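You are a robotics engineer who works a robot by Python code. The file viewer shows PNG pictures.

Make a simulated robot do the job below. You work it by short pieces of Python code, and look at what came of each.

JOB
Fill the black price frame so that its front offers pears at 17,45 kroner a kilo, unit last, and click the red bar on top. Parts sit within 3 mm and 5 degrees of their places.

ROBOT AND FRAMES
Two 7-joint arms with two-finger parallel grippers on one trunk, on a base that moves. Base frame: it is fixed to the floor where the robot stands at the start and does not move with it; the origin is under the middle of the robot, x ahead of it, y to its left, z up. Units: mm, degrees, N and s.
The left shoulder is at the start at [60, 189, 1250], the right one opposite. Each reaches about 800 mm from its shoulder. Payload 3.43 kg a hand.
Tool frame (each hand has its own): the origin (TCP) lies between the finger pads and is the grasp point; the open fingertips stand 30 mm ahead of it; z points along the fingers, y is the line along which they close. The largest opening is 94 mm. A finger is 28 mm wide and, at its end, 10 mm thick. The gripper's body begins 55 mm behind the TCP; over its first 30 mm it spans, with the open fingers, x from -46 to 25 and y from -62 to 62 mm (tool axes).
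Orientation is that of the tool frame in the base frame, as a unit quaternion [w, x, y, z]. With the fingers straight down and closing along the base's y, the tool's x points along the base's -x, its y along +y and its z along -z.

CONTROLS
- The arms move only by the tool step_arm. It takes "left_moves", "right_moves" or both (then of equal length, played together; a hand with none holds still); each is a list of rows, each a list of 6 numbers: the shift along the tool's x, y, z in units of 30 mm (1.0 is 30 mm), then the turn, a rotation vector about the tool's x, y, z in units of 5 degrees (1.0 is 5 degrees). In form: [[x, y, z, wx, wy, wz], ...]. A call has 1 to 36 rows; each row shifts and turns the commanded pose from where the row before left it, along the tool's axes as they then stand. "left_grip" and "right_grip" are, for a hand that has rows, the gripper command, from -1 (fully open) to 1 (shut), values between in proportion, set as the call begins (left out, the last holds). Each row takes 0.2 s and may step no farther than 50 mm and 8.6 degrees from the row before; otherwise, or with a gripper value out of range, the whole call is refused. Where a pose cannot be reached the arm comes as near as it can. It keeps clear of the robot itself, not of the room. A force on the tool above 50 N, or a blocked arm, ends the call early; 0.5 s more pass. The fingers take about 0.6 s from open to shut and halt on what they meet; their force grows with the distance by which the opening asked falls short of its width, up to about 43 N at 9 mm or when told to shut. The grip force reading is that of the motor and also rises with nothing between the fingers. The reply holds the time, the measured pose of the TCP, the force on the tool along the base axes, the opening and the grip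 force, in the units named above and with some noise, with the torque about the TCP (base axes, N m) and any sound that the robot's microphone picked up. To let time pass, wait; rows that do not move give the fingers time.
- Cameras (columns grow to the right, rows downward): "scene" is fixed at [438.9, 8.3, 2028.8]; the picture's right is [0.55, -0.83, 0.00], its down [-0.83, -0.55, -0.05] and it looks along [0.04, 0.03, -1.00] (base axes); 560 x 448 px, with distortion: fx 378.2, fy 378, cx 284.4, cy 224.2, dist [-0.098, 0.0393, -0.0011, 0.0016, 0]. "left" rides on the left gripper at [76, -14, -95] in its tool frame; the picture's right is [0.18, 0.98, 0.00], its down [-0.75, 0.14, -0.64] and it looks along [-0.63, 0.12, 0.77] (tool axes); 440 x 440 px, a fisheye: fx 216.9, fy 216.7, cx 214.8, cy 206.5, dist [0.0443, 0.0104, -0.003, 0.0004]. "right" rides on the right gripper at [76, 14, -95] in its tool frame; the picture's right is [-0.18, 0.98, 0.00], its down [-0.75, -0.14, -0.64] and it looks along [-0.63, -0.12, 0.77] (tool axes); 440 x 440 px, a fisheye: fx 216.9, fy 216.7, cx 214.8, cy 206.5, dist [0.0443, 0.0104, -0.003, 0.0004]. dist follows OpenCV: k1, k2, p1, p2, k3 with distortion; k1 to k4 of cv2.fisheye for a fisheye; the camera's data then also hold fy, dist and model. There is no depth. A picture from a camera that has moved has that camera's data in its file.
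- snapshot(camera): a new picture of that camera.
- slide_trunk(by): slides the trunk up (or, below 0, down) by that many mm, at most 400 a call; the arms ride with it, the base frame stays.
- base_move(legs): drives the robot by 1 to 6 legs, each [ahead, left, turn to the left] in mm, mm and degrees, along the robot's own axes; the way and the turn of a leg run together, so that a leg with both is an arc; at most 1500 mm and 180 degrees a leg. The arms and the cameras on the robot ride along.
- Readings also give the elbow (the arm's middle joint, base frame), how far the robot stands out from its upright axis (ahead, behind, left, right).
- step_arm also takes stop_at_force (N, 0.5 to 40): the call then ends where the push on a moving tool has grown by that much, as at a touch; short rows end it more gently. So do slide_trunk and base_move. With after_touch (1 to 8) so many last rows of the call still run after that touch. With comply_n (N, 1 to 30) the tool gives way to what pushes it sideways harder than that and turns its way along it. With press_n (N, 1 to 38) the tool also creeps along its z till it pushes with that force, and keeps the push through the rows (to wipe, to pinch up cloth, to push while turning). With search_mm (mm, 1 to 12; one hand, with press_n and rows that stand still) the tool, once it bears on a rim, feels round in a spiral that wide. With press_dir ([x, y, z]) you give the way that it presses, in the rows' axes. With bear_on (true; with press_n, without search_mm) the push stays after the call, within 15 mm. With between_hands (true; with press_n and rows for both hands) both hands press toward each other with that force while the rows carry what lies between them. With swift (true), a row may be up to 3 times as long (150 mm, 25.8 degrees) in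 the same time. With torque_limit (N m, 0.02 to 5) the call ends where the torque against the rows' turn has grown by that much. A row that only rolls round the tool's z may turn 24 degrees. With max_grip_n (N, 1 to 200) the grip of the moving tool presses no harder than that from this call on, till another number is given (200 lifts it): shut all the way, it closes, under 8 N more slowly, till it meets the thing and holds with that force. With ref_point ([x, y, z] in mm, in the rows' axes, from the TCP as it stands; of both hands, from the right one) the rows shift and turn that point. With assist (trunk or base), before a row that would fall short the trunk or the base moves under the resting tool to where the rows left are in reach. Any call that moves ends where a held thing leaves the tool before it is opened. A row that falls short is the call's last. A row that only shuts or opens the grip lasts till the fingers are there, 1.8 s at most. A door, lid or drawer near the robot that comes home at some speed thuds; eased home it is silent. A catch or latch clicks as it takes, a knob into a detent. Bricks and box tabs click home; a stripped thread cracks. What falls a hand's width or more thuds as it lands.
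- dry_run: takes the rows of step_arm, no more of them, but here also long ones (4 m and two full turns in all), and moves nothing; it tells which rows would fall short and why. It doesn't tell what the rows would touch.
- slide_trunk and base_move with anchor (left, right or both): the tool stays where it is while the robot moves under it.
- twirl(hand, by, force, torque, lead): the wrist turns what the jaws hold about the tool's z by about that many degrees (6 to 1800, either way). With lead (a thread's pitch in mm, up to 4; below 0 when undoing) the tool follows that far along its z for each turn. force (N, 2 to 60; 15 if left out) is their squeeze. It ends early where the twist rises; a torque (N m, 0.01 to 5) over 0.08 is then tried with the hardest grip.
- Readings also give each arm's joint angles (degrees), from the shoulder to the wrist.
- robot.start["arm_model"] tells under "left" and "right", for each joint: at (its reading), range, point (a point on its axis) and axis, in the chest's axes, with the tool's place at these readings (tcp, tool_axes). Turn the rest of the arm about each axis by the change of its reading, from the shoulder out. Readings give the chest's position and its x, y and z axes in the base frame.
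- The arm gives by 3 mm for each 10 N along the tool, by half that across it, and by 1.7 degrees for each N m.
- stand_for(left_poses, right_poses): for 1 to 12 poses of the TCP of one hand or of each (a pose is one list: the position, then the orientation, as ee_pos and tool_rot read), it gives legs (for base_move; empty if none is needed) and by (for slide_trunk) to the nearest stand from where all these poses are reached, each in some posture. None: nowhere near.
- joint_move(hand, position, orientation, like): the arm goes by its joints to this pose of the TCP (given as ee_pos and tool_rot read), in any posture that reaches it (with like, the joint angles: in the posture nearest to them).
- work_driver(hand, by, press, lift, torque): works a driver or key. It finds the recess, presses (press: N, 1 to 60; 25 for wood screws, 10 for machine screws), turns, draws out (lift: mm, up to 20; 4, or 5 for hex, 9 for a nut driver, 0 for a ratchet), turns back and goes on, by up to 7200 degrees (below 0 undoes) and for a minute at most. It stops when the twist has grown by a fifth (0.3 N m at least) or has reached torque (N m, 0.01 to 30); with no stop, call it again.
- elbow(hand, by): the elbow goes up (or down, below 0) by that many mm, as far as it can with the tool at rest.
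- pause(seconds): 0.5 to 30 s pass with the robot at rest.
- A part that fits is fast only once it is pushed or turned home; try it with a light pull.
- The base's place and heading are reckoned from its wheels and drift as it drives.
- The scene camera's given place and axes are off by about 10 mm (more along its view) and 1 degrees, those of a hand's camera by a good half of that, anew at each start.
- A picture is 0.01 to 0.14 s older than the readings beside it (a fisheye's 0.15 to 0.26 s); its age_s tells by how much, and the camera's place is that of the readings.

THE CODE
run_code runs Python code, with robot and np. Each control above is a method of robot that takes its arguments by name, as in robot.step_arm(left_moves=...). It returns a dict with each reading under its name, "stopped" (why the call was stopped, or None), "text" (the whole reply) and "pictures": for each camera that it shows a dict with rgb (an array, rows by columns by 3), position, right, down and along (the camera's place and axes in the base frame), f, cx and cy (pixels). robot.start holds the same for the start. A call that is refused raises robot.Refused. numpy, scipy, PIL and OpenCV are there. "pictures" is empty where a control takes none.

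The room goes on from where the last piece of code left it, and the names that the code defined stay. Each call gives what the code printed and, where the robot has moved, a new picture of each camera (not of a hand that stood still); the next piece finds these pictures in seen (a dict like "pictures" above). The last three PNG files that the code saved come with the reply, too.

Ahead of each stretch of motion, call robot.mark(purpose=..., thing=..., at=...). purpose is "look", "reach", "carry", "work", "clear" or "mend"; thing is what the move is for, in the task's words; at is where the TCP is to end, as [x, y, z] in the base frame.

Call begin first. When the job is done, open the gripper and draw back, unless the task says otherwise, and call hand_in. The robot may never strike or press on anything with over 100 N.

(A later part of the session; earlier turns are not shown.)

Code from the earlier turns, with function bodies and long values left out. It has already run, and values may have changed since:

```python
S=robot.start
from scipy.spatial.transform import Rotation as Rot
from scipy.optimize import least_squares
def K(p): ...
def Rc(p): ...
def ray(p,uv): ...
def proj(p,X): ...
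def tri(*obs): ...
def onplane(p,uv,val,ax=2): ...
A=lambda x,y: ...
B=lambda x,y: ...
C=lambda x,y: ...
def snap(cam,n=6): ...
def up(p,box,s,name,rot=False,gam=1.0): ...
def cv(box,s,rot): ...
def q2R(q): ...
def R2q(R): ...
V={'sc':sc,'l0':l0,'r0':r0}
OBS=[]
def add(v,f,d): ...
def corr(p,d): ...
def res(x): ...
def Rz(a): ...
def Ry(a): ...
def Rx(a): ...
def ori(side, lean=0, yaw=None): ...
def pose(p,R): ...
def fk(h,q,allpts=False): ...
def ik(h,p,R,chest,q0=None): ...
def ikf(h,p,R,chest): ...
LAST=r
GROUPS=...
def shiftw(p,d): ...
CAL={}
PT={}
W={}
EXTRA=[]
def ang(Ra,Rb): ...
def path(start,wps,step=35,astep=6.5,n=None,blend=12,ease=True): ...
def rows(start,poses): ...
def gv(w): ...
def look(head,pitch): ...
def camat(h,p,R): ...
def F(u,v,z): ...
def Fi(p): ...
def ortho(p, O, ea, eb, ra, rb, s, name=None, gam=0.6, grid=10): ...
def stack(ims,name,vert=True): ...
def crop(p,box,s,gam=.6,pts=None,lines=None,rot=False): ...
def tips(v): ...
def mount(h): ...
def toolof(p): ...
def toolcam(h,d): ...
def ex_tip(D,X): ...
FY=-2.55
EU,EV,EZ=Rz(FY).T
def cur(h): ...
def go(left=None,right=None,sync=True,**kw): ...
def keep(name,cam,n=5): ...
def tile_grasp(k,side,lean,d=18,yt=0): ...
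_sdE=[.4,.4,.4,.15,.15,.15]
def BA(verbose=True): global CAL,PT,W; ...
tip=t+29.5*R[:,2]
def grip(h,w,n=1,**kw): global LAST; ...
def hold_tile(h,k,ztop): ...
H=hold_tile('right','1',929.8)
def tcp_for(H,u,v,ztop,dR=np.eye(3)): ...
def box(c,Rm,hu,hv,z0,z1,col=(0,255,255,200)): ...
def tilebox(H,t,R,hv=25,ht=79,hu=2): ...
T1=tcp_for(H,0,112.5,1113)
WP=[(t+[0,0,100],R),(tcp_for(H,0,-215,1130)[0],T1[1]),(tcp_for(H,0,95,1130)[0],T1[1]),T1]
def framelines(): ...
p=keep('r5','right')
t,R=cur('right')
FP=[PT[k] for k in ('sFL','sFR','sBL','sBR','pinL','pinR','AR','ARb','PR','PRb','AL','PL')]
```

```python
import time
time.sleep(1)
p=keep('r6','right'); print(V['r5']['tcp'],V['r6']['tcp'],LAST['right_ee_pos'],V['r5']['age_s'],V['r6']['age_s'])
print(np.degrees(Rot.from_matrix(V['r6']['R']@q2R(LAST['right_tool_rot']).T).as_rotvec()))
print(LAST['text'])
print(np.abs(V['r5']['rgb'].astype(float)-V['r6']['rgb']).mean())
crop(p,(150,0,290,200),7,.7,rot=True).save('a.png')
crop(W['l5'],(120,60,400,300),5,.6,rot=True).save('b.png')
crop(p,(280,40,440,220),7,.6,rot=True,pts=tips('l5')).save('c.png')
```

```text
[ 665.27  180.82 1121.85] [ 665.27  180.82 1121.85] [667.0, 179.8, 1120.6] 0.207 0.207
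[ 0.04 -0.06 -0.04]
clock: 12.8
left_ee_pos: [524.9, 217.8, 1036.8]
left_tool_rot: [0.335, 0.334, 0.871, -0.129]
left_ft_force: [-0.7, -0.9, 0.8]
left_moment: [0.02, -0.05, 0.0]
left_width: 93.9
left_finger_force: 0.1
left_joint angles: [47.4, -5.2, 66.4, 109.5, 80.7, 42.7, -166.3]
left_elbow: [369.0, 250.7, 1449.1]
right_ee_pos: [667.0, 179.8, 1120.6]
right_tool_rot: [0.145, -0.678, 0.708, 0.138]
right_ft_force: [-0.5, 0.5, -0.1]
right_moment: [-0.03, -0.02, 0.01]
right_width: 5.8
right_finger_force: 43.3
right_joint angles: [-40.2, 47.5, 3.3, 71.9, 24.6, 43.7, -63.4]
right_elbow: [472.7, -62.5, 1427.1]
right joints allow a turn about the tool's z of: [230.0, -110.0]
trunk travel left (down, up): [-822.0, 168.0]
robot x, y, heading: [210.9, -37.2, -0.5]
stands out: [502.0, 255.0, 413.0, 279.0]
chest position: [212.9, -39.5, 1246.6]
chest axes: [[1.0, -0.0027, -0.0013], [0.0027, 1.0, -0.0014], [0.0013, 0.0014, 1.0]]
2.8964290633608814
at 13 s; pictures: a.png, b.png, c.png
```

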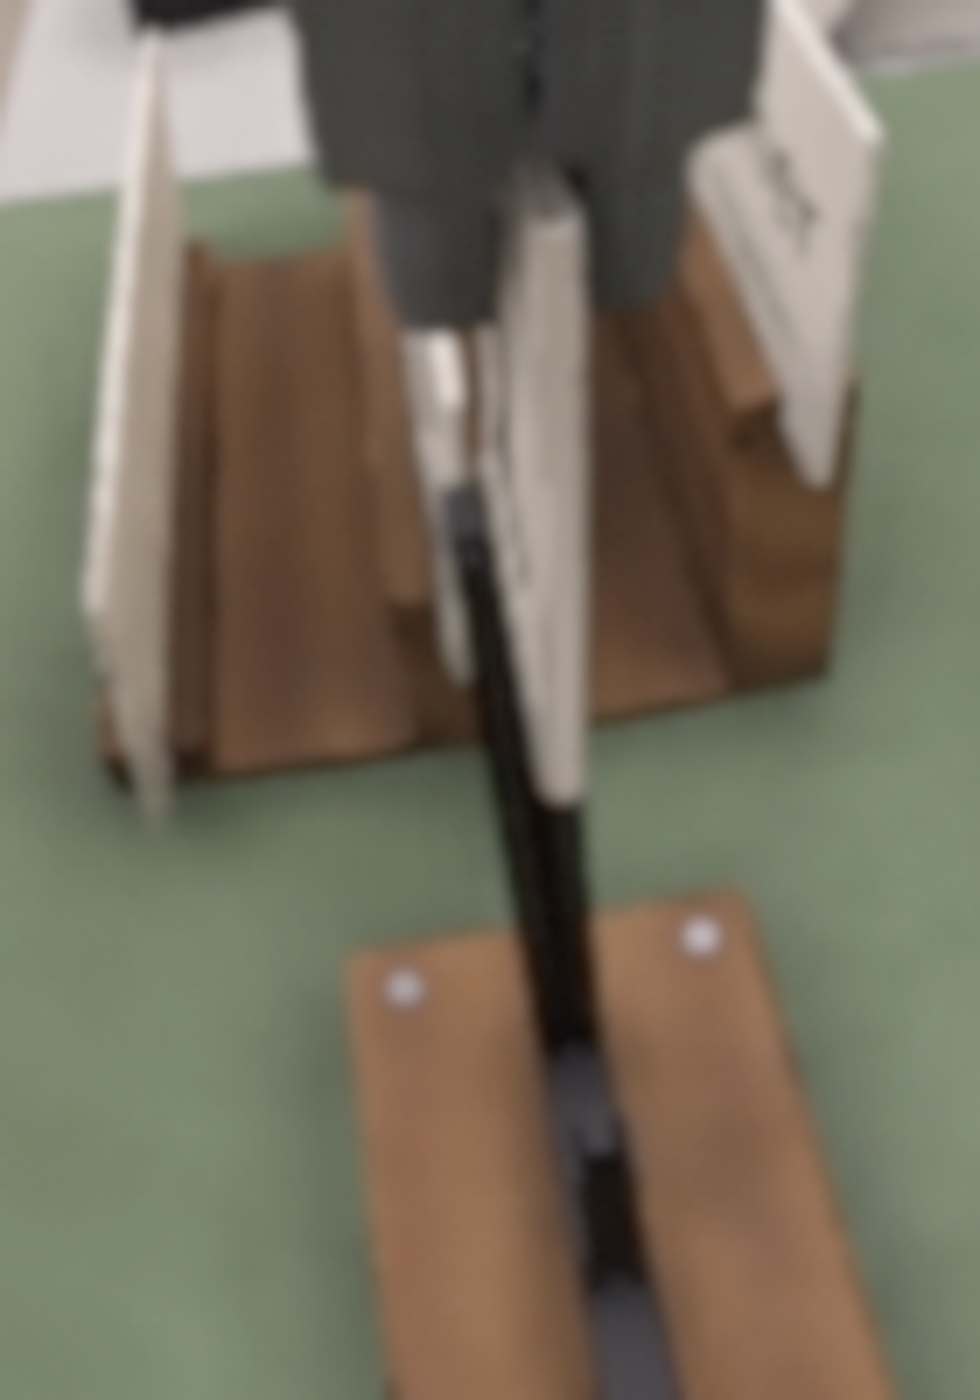

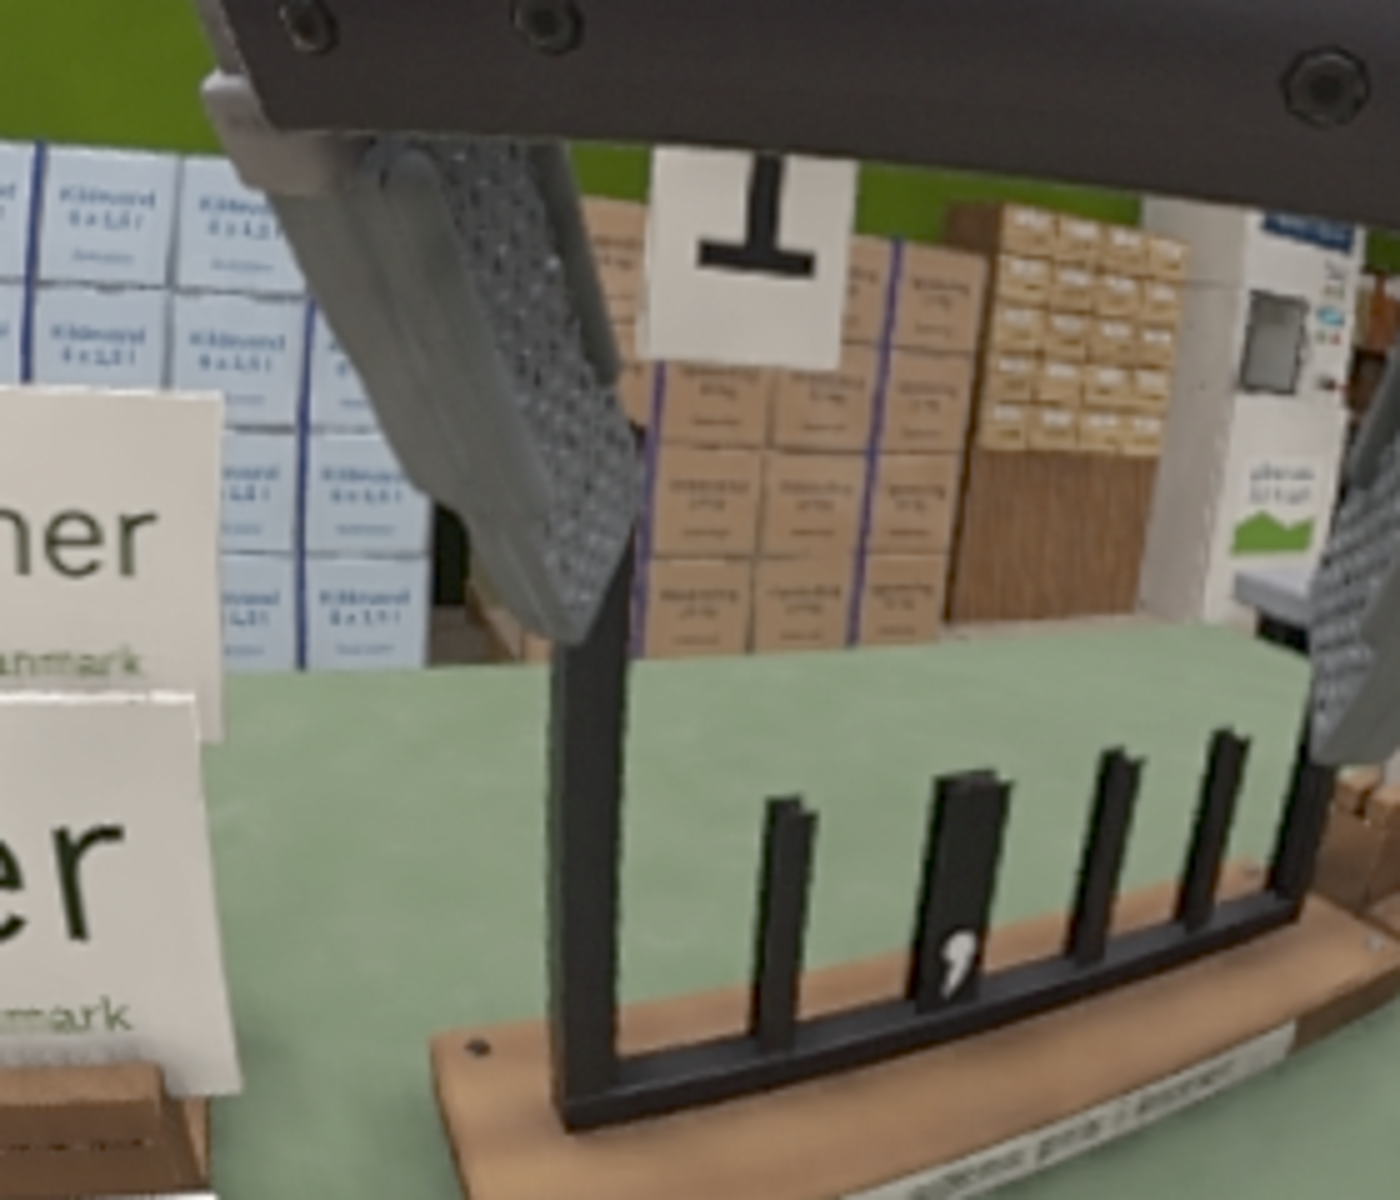

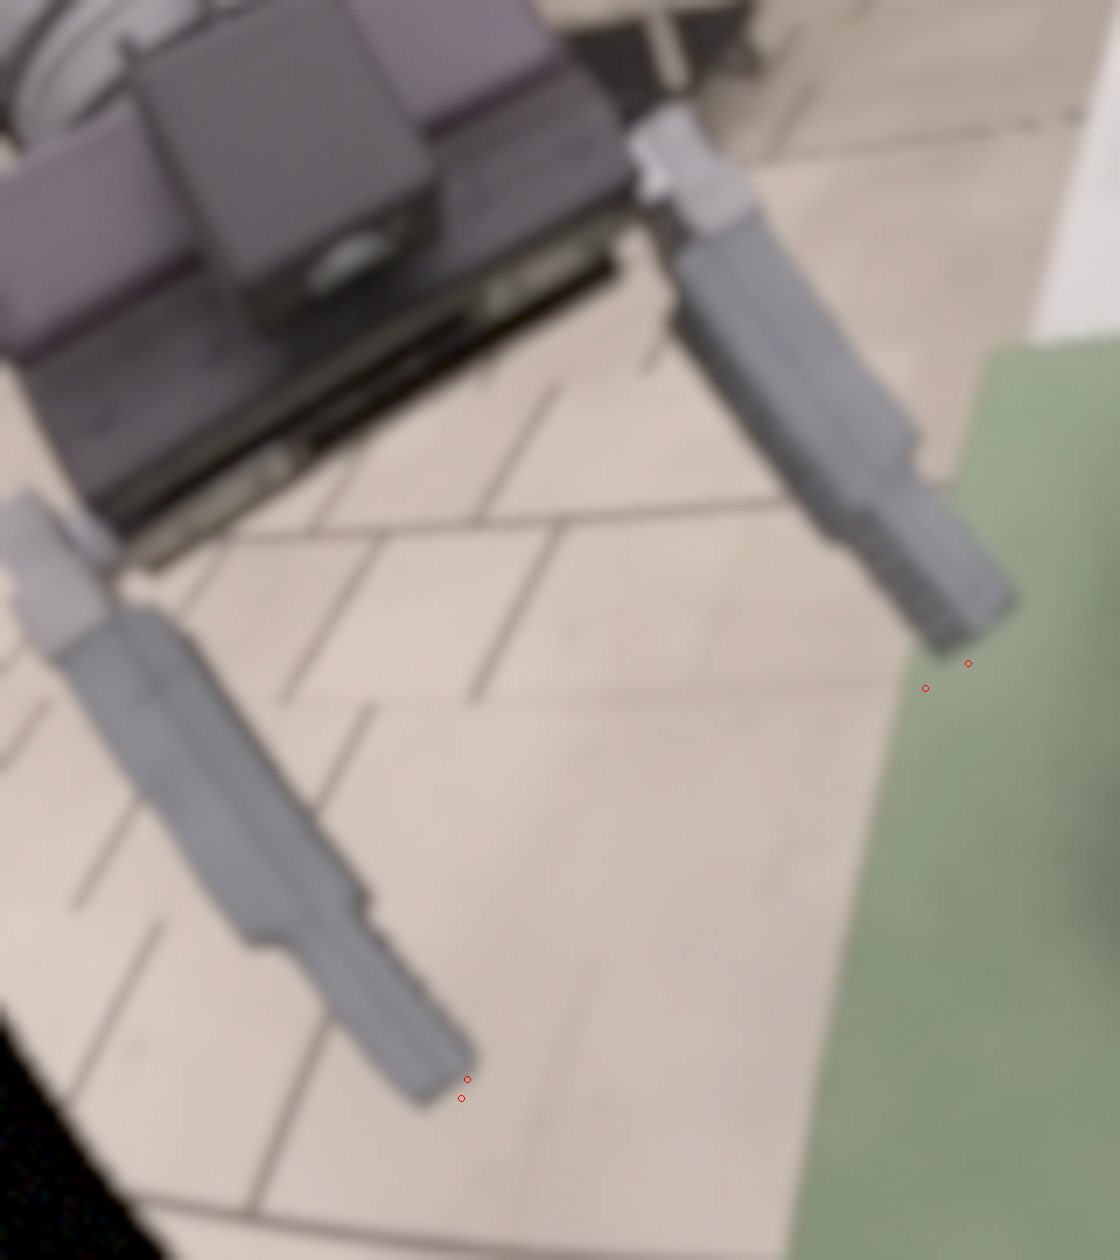

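```python
add('r6',cv((150,0,290,200),7,1),{'sFL':(404,988),'sBL':(700,936),'AR':(93,610),'ARb':(157,826),'PR':(451,404),'PRb':(463,684),'BR':(875,135),'BRb':(820,487)})
add('l5',cv((120,60,400,300),5,1),{'sBL':(478,1048),'sBR':(1250,873),'sFR':(1375,944),'comma':(958,962),'fFL':(568,1132),'fFR':(1302,920),'PR':(192,696),'PRb':(238,1088),'BR':(220,396),'BRb':(219,741)})
_sdE=[1.2,1.2,1.2,.2,.2,.2]
BA(False)
for k in ('1L','1R','7L','7R','sFL','sFR','sBL','sBR','pinL','pinR','fFL','fFR','comma','PR','PRb','BR','BRb','AR','ARb'): print(k,PT[k],Fi(PT[k]))
ortho(W['l5'],F(-2,0,0),EV,EZ,(170,60),(1085,820),5,'a.png',.5)
```

```text
cost 127.7131414396346 326
[[-2.12  2.83 -1.66 -0.63 -0.75  0.99]
 [ 4.49 -1.19  5.44 -0.37 -0.19  0.19]
 [-3.01  3.   -2.6  -0.12  0.89 -0.4 ]]
l0 rms 0.32 [-0.16  0.36 -0.29  0.13  0.02  0.01] [('pinR', array([-0.5,  1.7]))]
l1 rms 0.26 [ 1.57  0.12 -0.23 -0.01 -0.06  0.05] []
l2 rms 0.33 [-0.29 -0.23 -0.19 -0.09  0.01  0.07] [('5L', array([-0.2, -1.2]))]
l5 rms 0.22 [ 0.49  0.06 -0.21 -0.09  0.07 -0.1 ] []
r0 rms 0.31 [ 0.25 -0.52  0.61 -0.06  0.02 -0.03] []
r1 rms 0.28 [ 0.56  0.31  0.73 -0.02 -0.03  0.  ] []
r2 rms 0.26 [ 0.41 -0.85  0.09 -0.16  0.12 -0.18] []
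r3 rms 0.16 [-0.06  0.33 -0.92  0.03  0.2   0.12] []
r6 rms 0.28 [-0.45 -0.04 -1.86  0.41 -0.12  0.02] []
sc rms 0.23 [-0.05  0.06 -0.01 -0.03 -0.04  0.05] []
1L [ 662.54 -383.11  929.96] [  25.34 -453.63  929.96]
1R [ 660.46 -432.15  929.92] [  25.45 -502.71  929.92]
7L [ 573.31 -379.06  888.04] [ -63.98 -453.56  888.04]
7R [ 571.17 -428.37  888.16] [ -63.92 -502.92  888.16]
sFL [628.32 238.01 827.91] [-36.47 165.35 827.91]
sFR [614.03 -92.02 827.94] [ -36.06 -164.99  827.94]
sBL [699.86 234.65 827.89] [ 35.15 165.18 827.89]
sBR [685.46 -95.36 827.78] [  35.44 -165.15  827.78]
pinL [ 662.81  217.27 1028.12] [  -1.1   146.16 1028.12]
pinR [ 650.12  -73.   1028.  ] [  -0.86 -144.38 1028.  ]
fFL [658.03 219.68 826.95] [ -5.97 148.36 826.95]
fFR [642.9  -78.29 828.98] [  -7.83 -149.99  828.98]
comma [652.29  98.49 860.6 ] [ -6.32  27.04 860.6 ]
PR [664.69 302.37 959.3 ] [ -3.   231.26 959.3 ]
PRb [657.45 302.69 860.17] [-10.25 231.27 860.17]
BR [ 754.25  298.72 1010.84] [  86.63  231.6  1010.84]
BRb [747.49 299.9  911.56] [ 79.82 232.48 911.56]
AR [575.79 306.27 907.93] [-91.99 231.21 907.93]
ARb [567.8  308.38 806.84] [-100.06  232.95  806.84]
at 13 s; pictures: a.png
```

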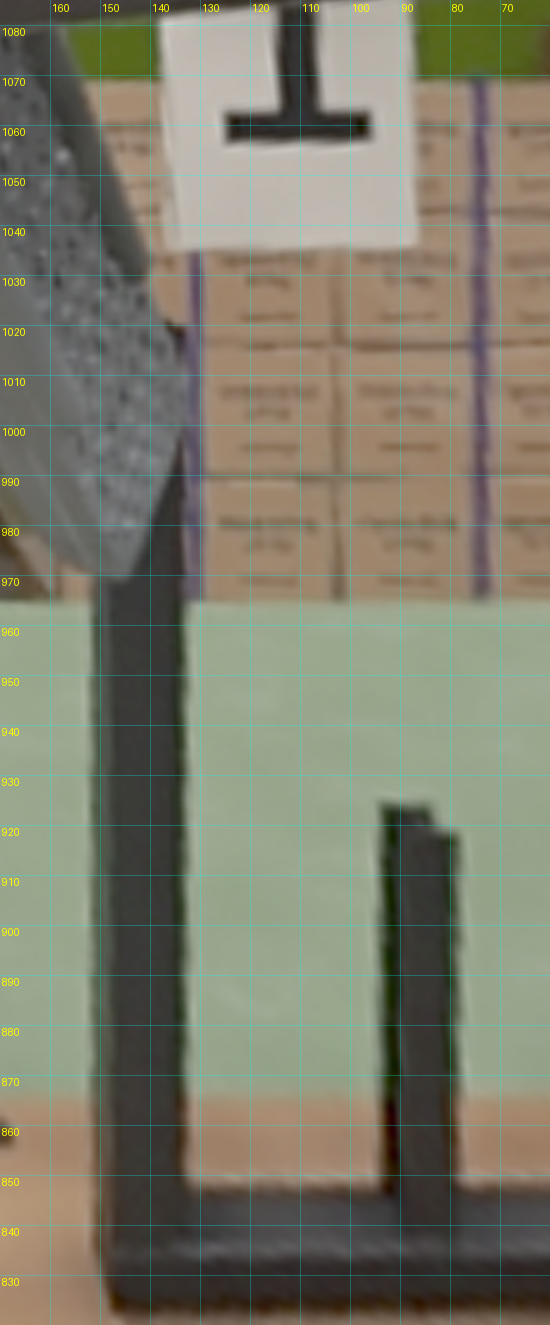

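```python
FO=np.array([656.8,71.3,0]); FY=-2.5; EU,EV,EZ=Rz(FY).T
def linedist(p,a,b,uv):
    d=ray(p,uv); n=np.cross(a-p['position'],b-p['position']); n/=np.linalg.norm(n); return (d@n)*p['f']
def fit_plate(pts,lines,x0,prior=None):
    def f(x):
        R=Rz(FY)@Rot.from_rotvec(np.radians(x[3:])).as_matrix(); c=F(*x[:3]); r=[]
        for v,a,uv in pts: r+=list((proj(W[v],c+R@np.array(a))-uv)/.4)
        for v,a,b,uv in lines: r.append(linedist(W[v],c+R@np.array(a),c+R@np.array(b),uv)/.4)
        if prior is not None: r+=list((x-prior[0])/prior[1])
        return np.array(r)
    o=least_squares(f,x0); print('fit',o.x,'sd',np.sqrt(np.diag(np.linalg.inv(o.jac.T@o.jac))),'\nres',o.fun); return o.x
fr=cv((150,0,290,200),7,1); fl=cv((120,60,400,300),5,1)
t,R=cur('right'); x0=np.r_[Fi(t+R@H[0]),0,0,0]; print(x0)
TH=80
x=fit_plate([('r6',(0,-24,0),fr(553,213)),('r6',(0,-24,-TH),fr(561,803)),('r6',(-2,24,-TH),fr(483,460)),('l5',(-2,-24,-TH),fl(838,367)),('l5',(-2,24,-TH),fl(649,359))],
 [('l5',(-2,-24,0),(-2,-24,-TH),fl(858,163)),('l5',(2,24,0),(2,24,-TH),fl(653,148)),('r6',(2,-24,0),(2,-24,-TH),fr(590,400)),('r6',(2,-24,0),(2,-24,-TH),fr(587,700)),('r6',(-2,-24,-TH),(-2,24,-TH),fr(512,620))],x0,(x0,[2,2,2,1,5,2]))
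Rt=Rz(FY)@Rot.from_rotvec(np.radians(x[3:])).as_matrix(); ct=F(*x[:3])
print([Fi(ct+Rt@np.array([0,s*24,-TH])) for s in (1,-1)])
def framelines():
    L=[]; Rm=Rz(FY); y=(255,255,0,160)
    for s in (1,-1):
        L+=box(F(0,s*143.75,0),Rm,8,6,828,1020,y)+[(F(0,s*144.5,1020),F(0,s*144.5,1029),(255,0,0,255))]
    for v,hw in ((86,5),(26.75,11),(-32.5,5),(-86,5)): L+=box(F(0,v,0),Rm,4.5,hw,839,920,y)
    return L+box(F(0,0,0),Rm,8,138,828,839,y)
L=box(ct,Rt,2,24,-TH,0)+framelines()
crop(W['r6'],(150,0,290,200),7,.5,lines=L,rot=True).save('a.png')
crop(W['l5'],(120,60,320,270),7,.5,lines=L,rot=True).save('b.png')
```

```text
[   3.71  115.17 1112.67    0.      0.      0.  ]
fit [   4.17  110.97 1116.34    0.48    2.73   -0.3 ] sd [0.27 0.28 0.24 0.21 0.22 0.47] 
res [-1.65  0.27 -0.8   2.27 -0.7  -7.47  1.95 -0.26  3.59  4.44 -0.96  2.66 -2.03 -1.51  0.47  0.23 -2.1   1.83  0.48  0.55 -0.15]
[array([   0.49,  135.64, 1036.64]), array([   0.22,   87.65, 1036.24])]
at 13 s; pictures: a.png, b.png
```

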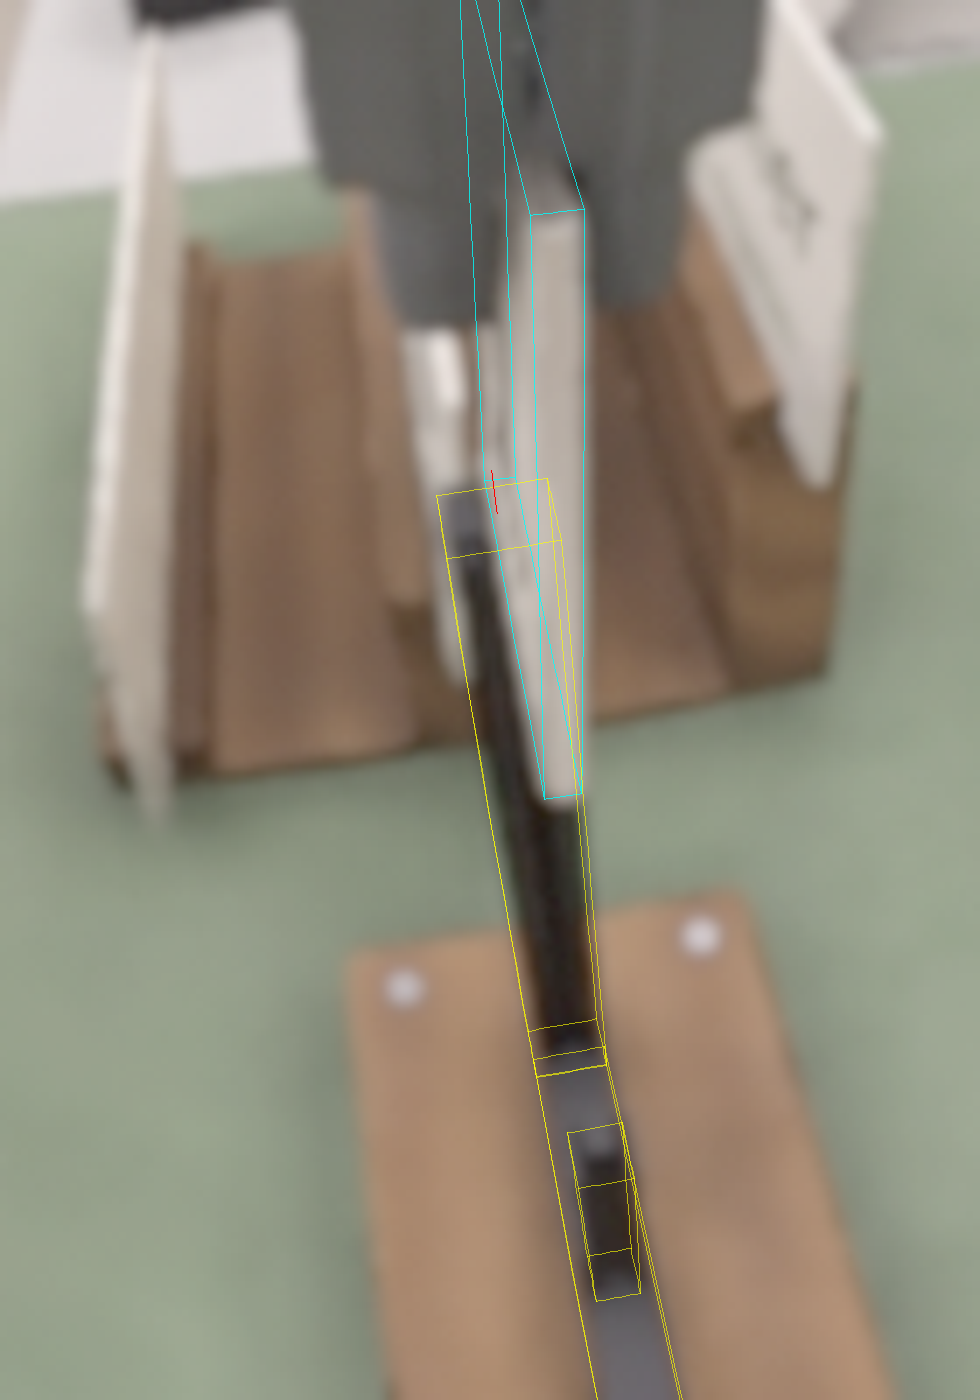

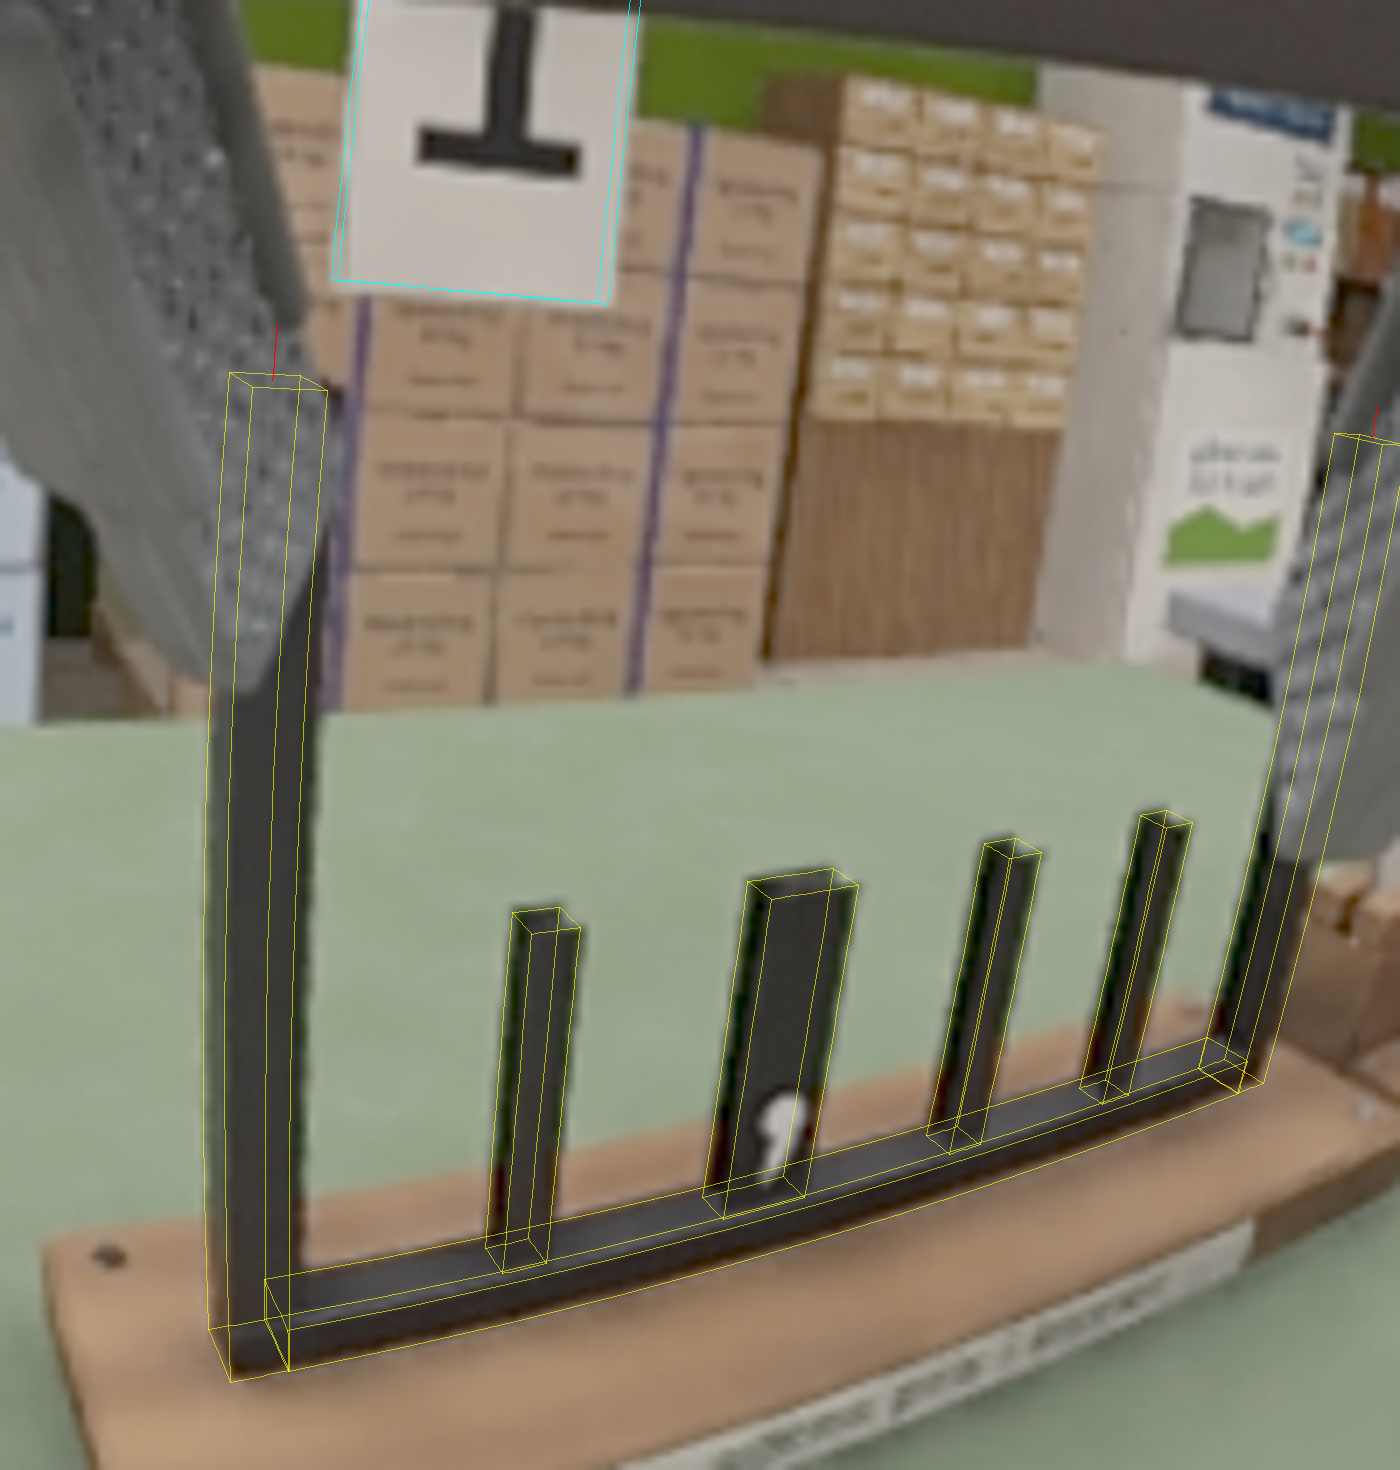

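```python
def rel(h,piv,d,rv=(0,0,0),base=None):
    t,R=cur(h) if base is None else base
    dR=Rot.from_rotvec(Rz(FY)@np.radians(rv)).as_matrix()
    return piv+dR@(t-piv)+Rz(FY)@np.array(d,float),dR@R
bot=ct+Rt@np.array([0,0,-TH])
r=go(right=[rel('right',bot,[-.4,.6,-12],[-.4,-2.7,.2])],n=3)
p=keep('r7','right'); q=keep('l7','left')
FP=[PT[k] for k in ('sFL','sFR','sBL','sBR','AR','ARb','PR','PRb','BR','BRb')]
stack([crop(p,(150,0,290,200),6,.5,rot=True),crop(p,(150,0,290,200),6,.5,lines=framelines()+box(F(0,112,1104),Rz(FY),2,25,-80,0),pts=FP,rot=True)],'a.png',False)
def reuse(v,v0):
    q=dict(W[v0]); q['rgb']=V[v]['rgb']; return q
ortho(reuse('l7','l5'),F(0,0,0),EV,EZ,(170,60),(1085,820),5,'b.png',.5)
```

```text
right t 14.5 pos [ 658.92  180.79 1110.83] err [-1.98 -1.42  0.9 ] rot err [-0.12  0.24 -0.15] F [0.8, -0.1, -0.5] M [0.0, -0.04, 0.0] w 5.8 42.4 q [-41.4, 46.2, 4.9, 74.7, 23.5, 38.8, -63.1]
stopped None {"right joints allow a turn about the tool's z of": [230.0, -110.0]} chest [212.7, -39.6, 1246.5]
at 14 s; pictures: scene, right, a.png, b.png
```

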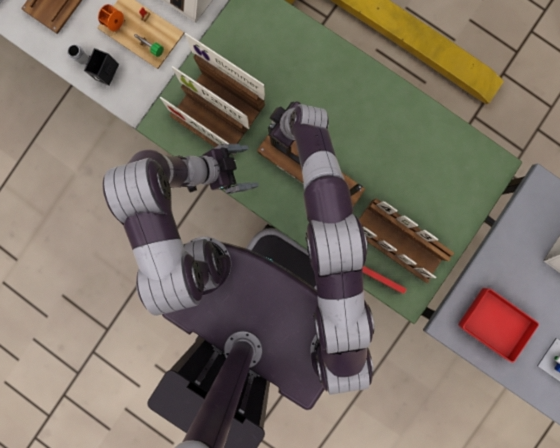

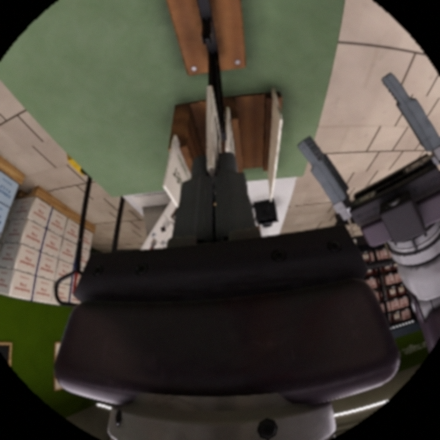

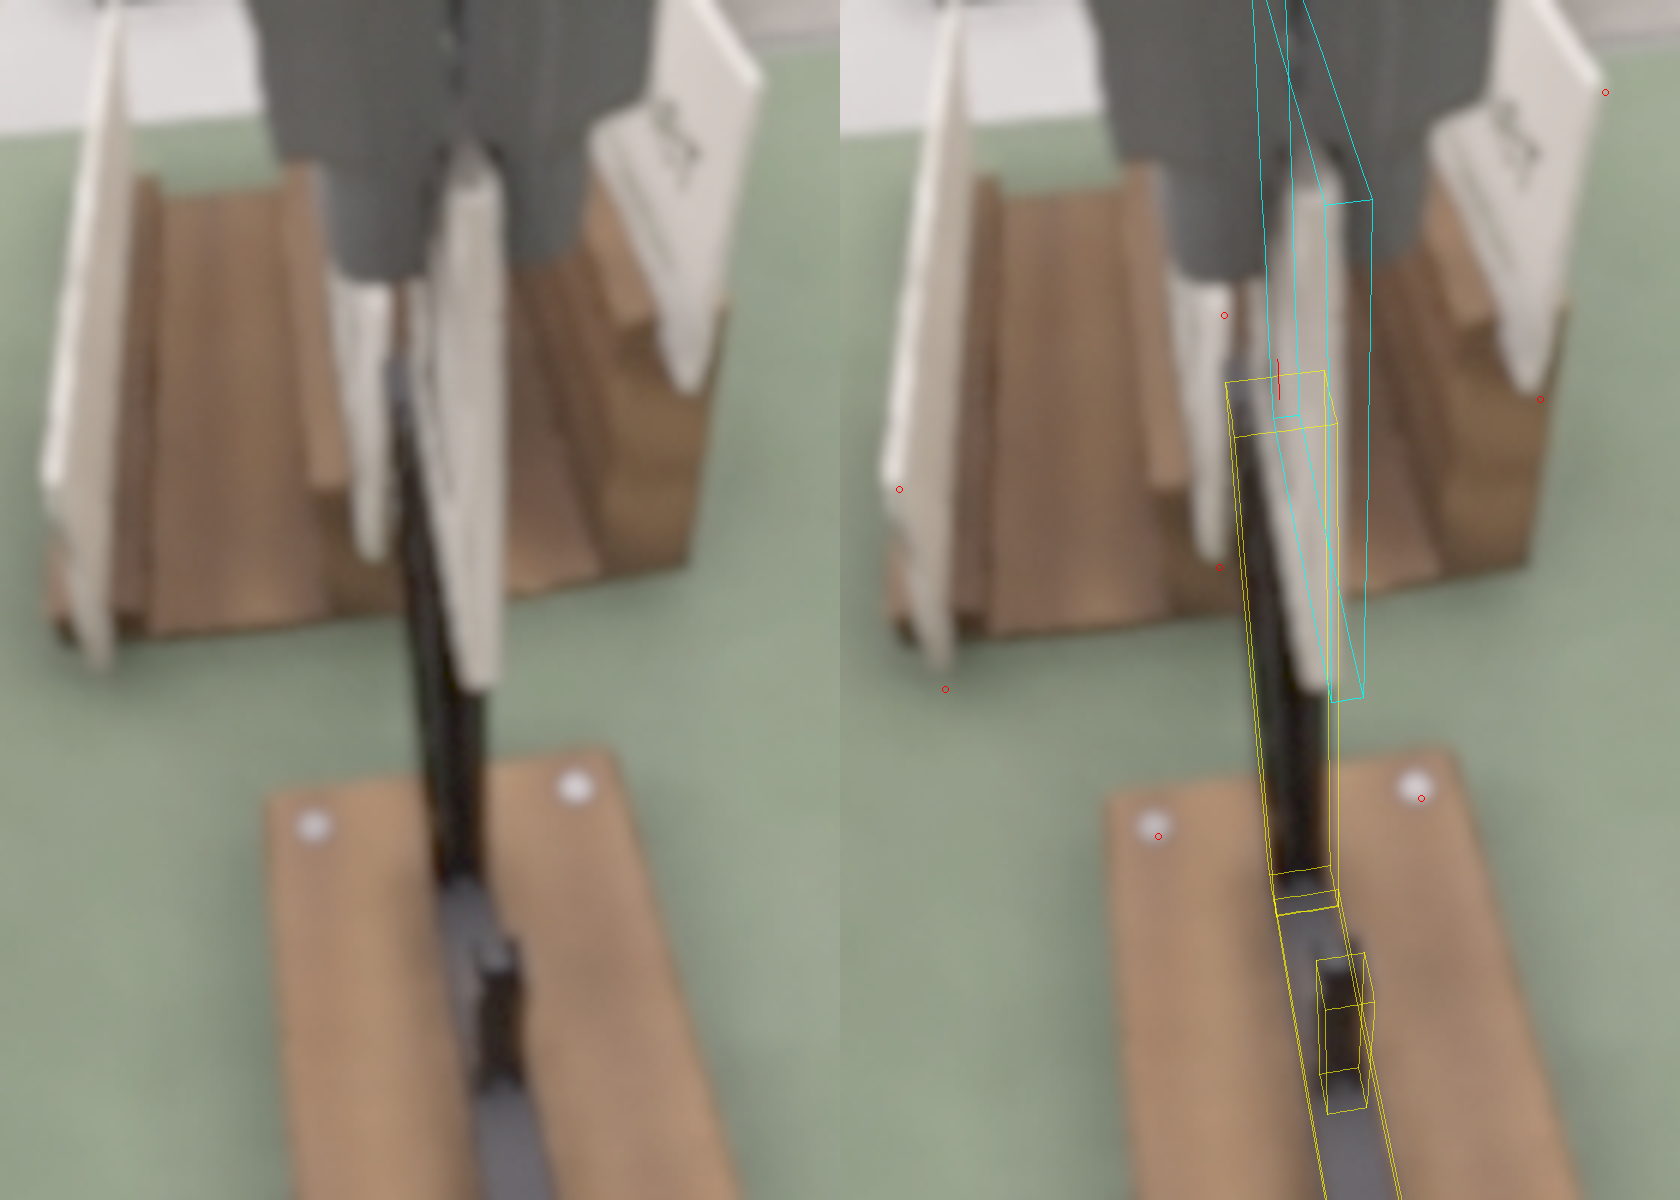

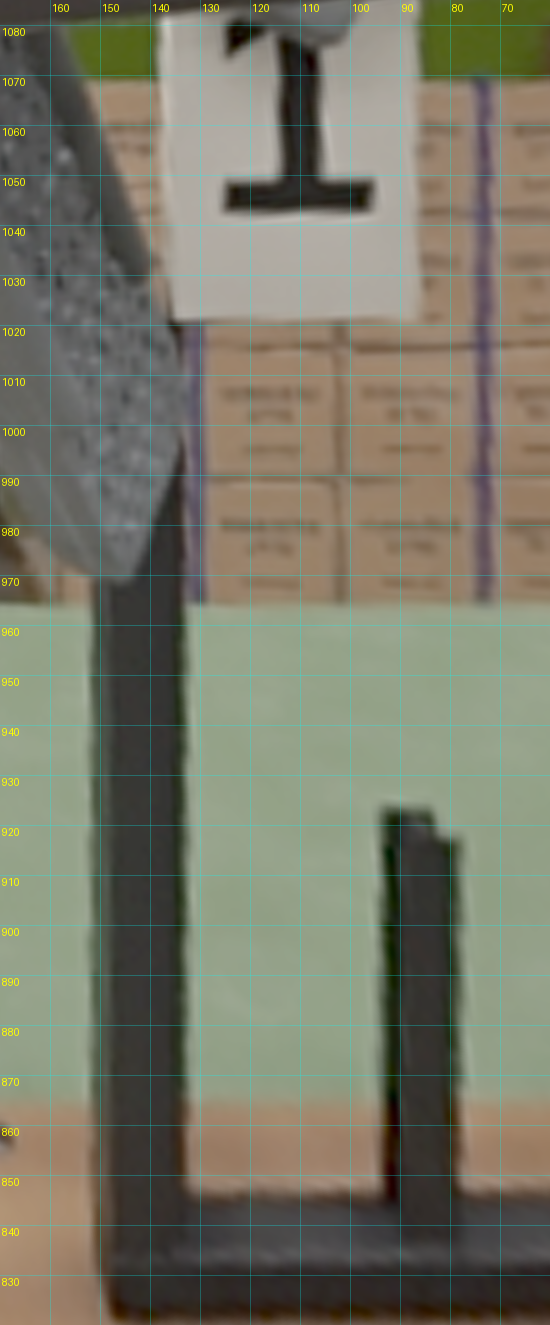

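```python
def resect(v,f,d,sd=(2,2,2,.4,.4,.4),base=None,extra=()):
    b=corr(V[v],CAL[V[v]['cam']]) if base is None else base
    X=np.array([PT[k] for k in d]+[e[0] for e in extra]); U=np.array([f(*xy) for xy in d.values()]+[f(*e[1]) for e in extra])
    o=least_squares(lambda e:np.r_[((proj(corr(b,e),X)-U)/.3).ravel(),e/np.array(sd)],np.zeros(6),loss='soft_l1',f_scale=1.5)
    W[v]=corr(b,o.x); print(v,'resect',o.x,'world shift',(W[v]['position']-b['position'])@Rz(FY),'res',(o.fun[:-6]*.3).round(1))
    return W[v]
def incam(p,c,R): return Rc(p).T@(c-p['position']),Rc(p).T@R
def fromcam(p,h): return p['position']+Rc(p)@h[0],Rc(p)@h[1]
def report(c,R,hv=24.5,ht=80):
    print('top',Fi(c),'bottom L/R',Fi(c+R@np.array([0,hv,-ht])),Fi(c+R@np.array([0,-hv,-ht])),'rot',np.degrees(Rot.from_matrix(Rz(FY).T@R).as_rotvec()))
PT['ptL']=onplane(W['r6'],fr(443,492),1020); print(Fi(PT['ptL']))
PT['d1b']=onplane(W['r6'],fr(622,1113),920); print(Fi(PT['d1b']))
f6=cv((150,0,290,200),6,1)
HC=incam(W['r6'],ct,Rt)
report(*fromcam(W['r7'],HC))
p=resect('r7',f6,{'sFL':(314,825),'sBL':(575,787),'AR':(51,482),'ARb':(101,670),'PRb':(373,561),'BR':(760,80),'BRb':(687,394),'ptL':(385,362),'d1b':(520,937)})
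report(*fromcam(p,HC))
stack([ortho(W[v],F(0,136,0),EU,EZ,(-20,20),(1045,830),6,None,.4) for v in ('r6','r7')]+[ortho(W[v],F(0,0,920),EU,EV,(-15,15),(115,40),14,None,.4) for v in ('r6','r7')],'a.png',False)
```

```text
[  -7.03  150.3  1020.  ]
[  4.8   92.76 920.  ]
top [  -2.29  112.86 1105.33] bottom L/R [  -2.55  137.86 1025.49] [  -2.67   88.86 1025.18] rot [ 0.36  0.24 -0.14]
r7 resect [ 0.1  -1.54  0.16  0.23 -0.3  -0.02] world shift [-0.22 -0.54 -1.44] res [ 0.3 -0.3 -0.2 -0.3 -0.2  0.4  0.3 -1.7 -0.   0.5  0.1 -0.1 -1.2  0.8  0.  -0.6  0.2  0.7]
top [  -1.88  111.95 1103.41] bottom L/R [  -1.88  136.59 1023.46] [  -2.22   87.59 1023.37] rot [ 0.1   0.12 -0.39]
at 14 s; pictures: a.png
```

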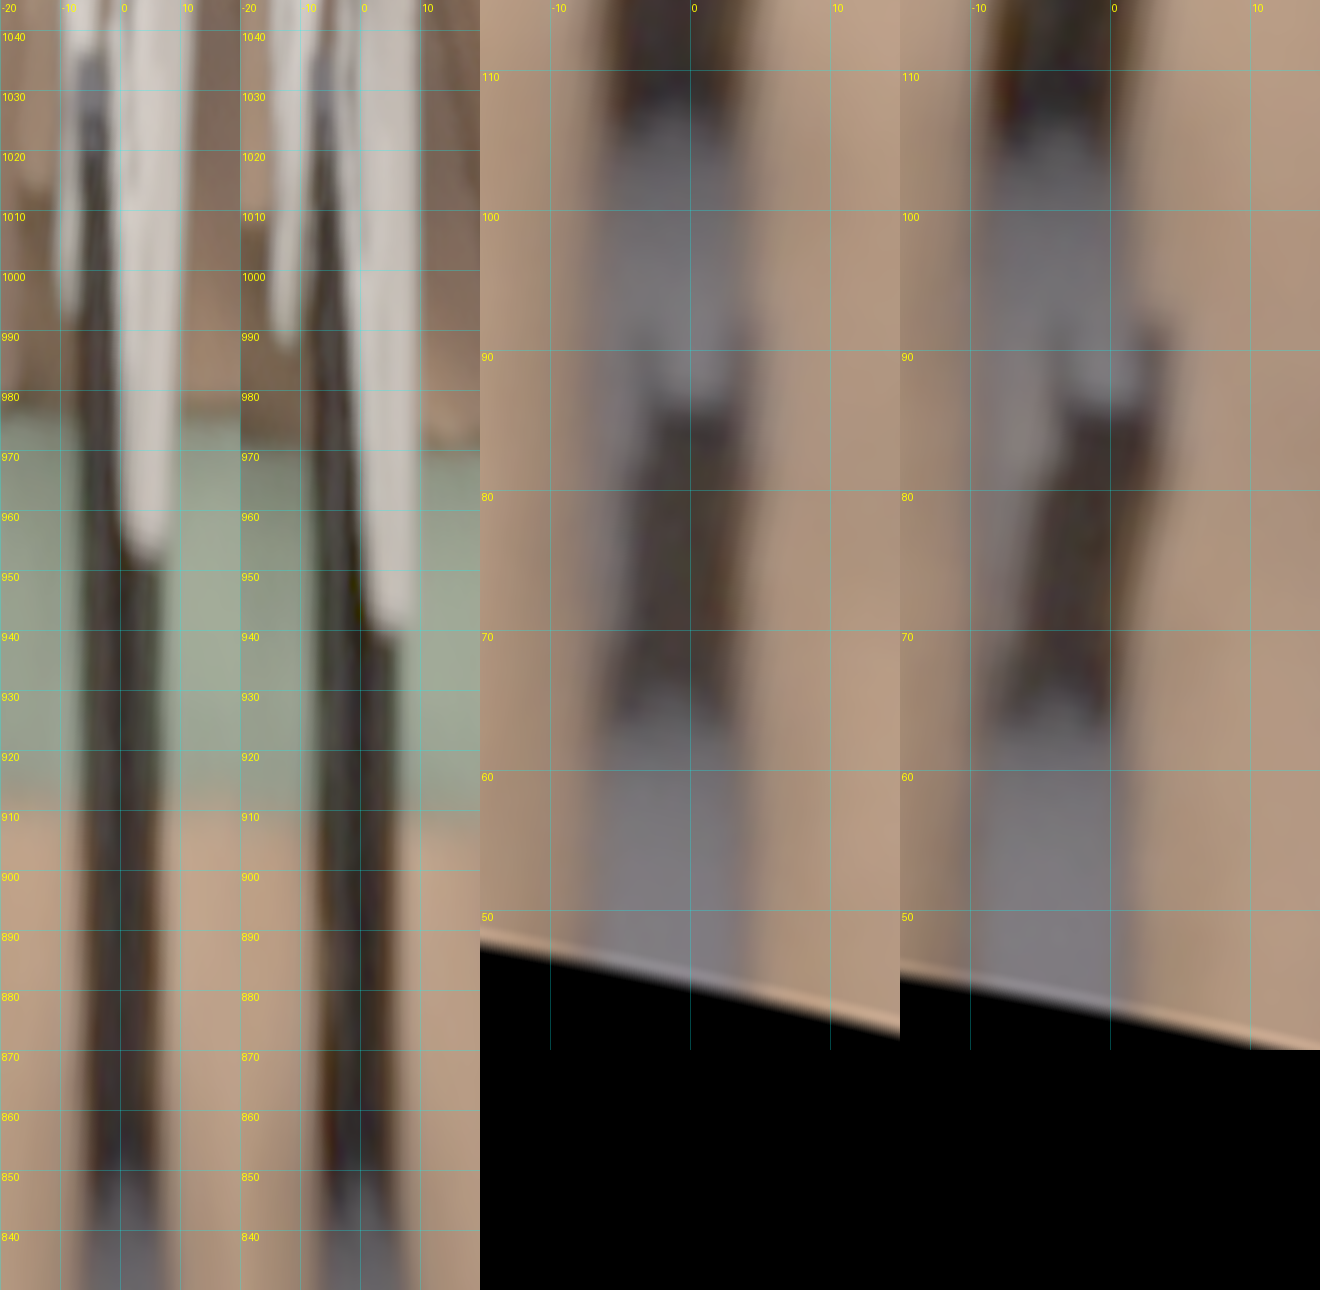

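```python
def down(h,d,rv=(0,0,0),piv=None,lead=4,stop=4,step=12,hold=0,**kw):
    # sideways part of d is made up within the first 'lead' mm, then straight down
    global LAST
    b=cur(h); piv=b[0] if piv is None else piv
    ps=[rel(h,piv,[d[0],d[1],-lead],rv,b)] if lead else []
    n=max(1,int(np.ceil((abs(d[2])-lead)/step)))
    ps+=[rel(h,piv,[d[0],d[1],-lead+(d[2]+lead)*(i+1)/n],rv,b) for i in range(n)]
    if stop: kw['stop_at_force']=stop
    r=robot.step_arm(**{h+'_moves':rows(b,ps)+[[0.]*6]*hold},**kw); LAST={**LAST,**{k:v for k,v in r.items() if k!='pictures'}}
    t,R=cur(h)
    print('t',r['clock'],'moved',(t-b[0])@Rz(FY),'err',(t-ps[-1][0])@Rz(FY),'tcp',Fi(t),'F',r[h+'_ft_force'],'M',r[h+'_moment'],'w',r[h+'_width'],'stopped',r['stopped'],{k:v for k,v in r.items() if k not in S and 'allow' not in k})
    return r
r=down('right',[1.5,0,-97],lead=2)
p=keep('r8','right'); q=keep('l8','left')
report(*fromcam(p,HC))
stack([crop(p,(150,0,290,200),6,.5,rot=True),crop(p,(150,0,290,200),6,.5,lines=framelines()+box(*fromcam(p,HC),2,24.5,-80,0),pts=FP,rot=True)],'a.png',False)
ortho(reuse('l8','l5'),F(0,0,0),EV,EZ,(170,60),(1040,820),6,'b.png',.5)
```

```text
t 17.1 moved [ -0.1   -0.06 -41.94] err [-1.6  -0.06 55.06] tcp [  -2.75  109.42 1068.88] F [0.0, 0.5, -1.2] M [-0.02, 0.24, 0.03] w 2.5 stopped stopped in row 5 (right hand): the force on the tool changed by as much as was asked; the commanded pose now lies on the row's line, as far along as the tool got {'stopped in row 5 (right hand)': "the force on the tool changed by as much as was asked; the commanded pose now lies on the row's line, as far along as the tool got"}
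top [  -2.43  112.8  1063.39] bottom L/R [ -3.41 137.8  983.55] [ -3.48  88.8  983.24] rot [ 0.36  0.72 -0.08]
at 17 s; pictures: scene, right, a.png, b.png
```

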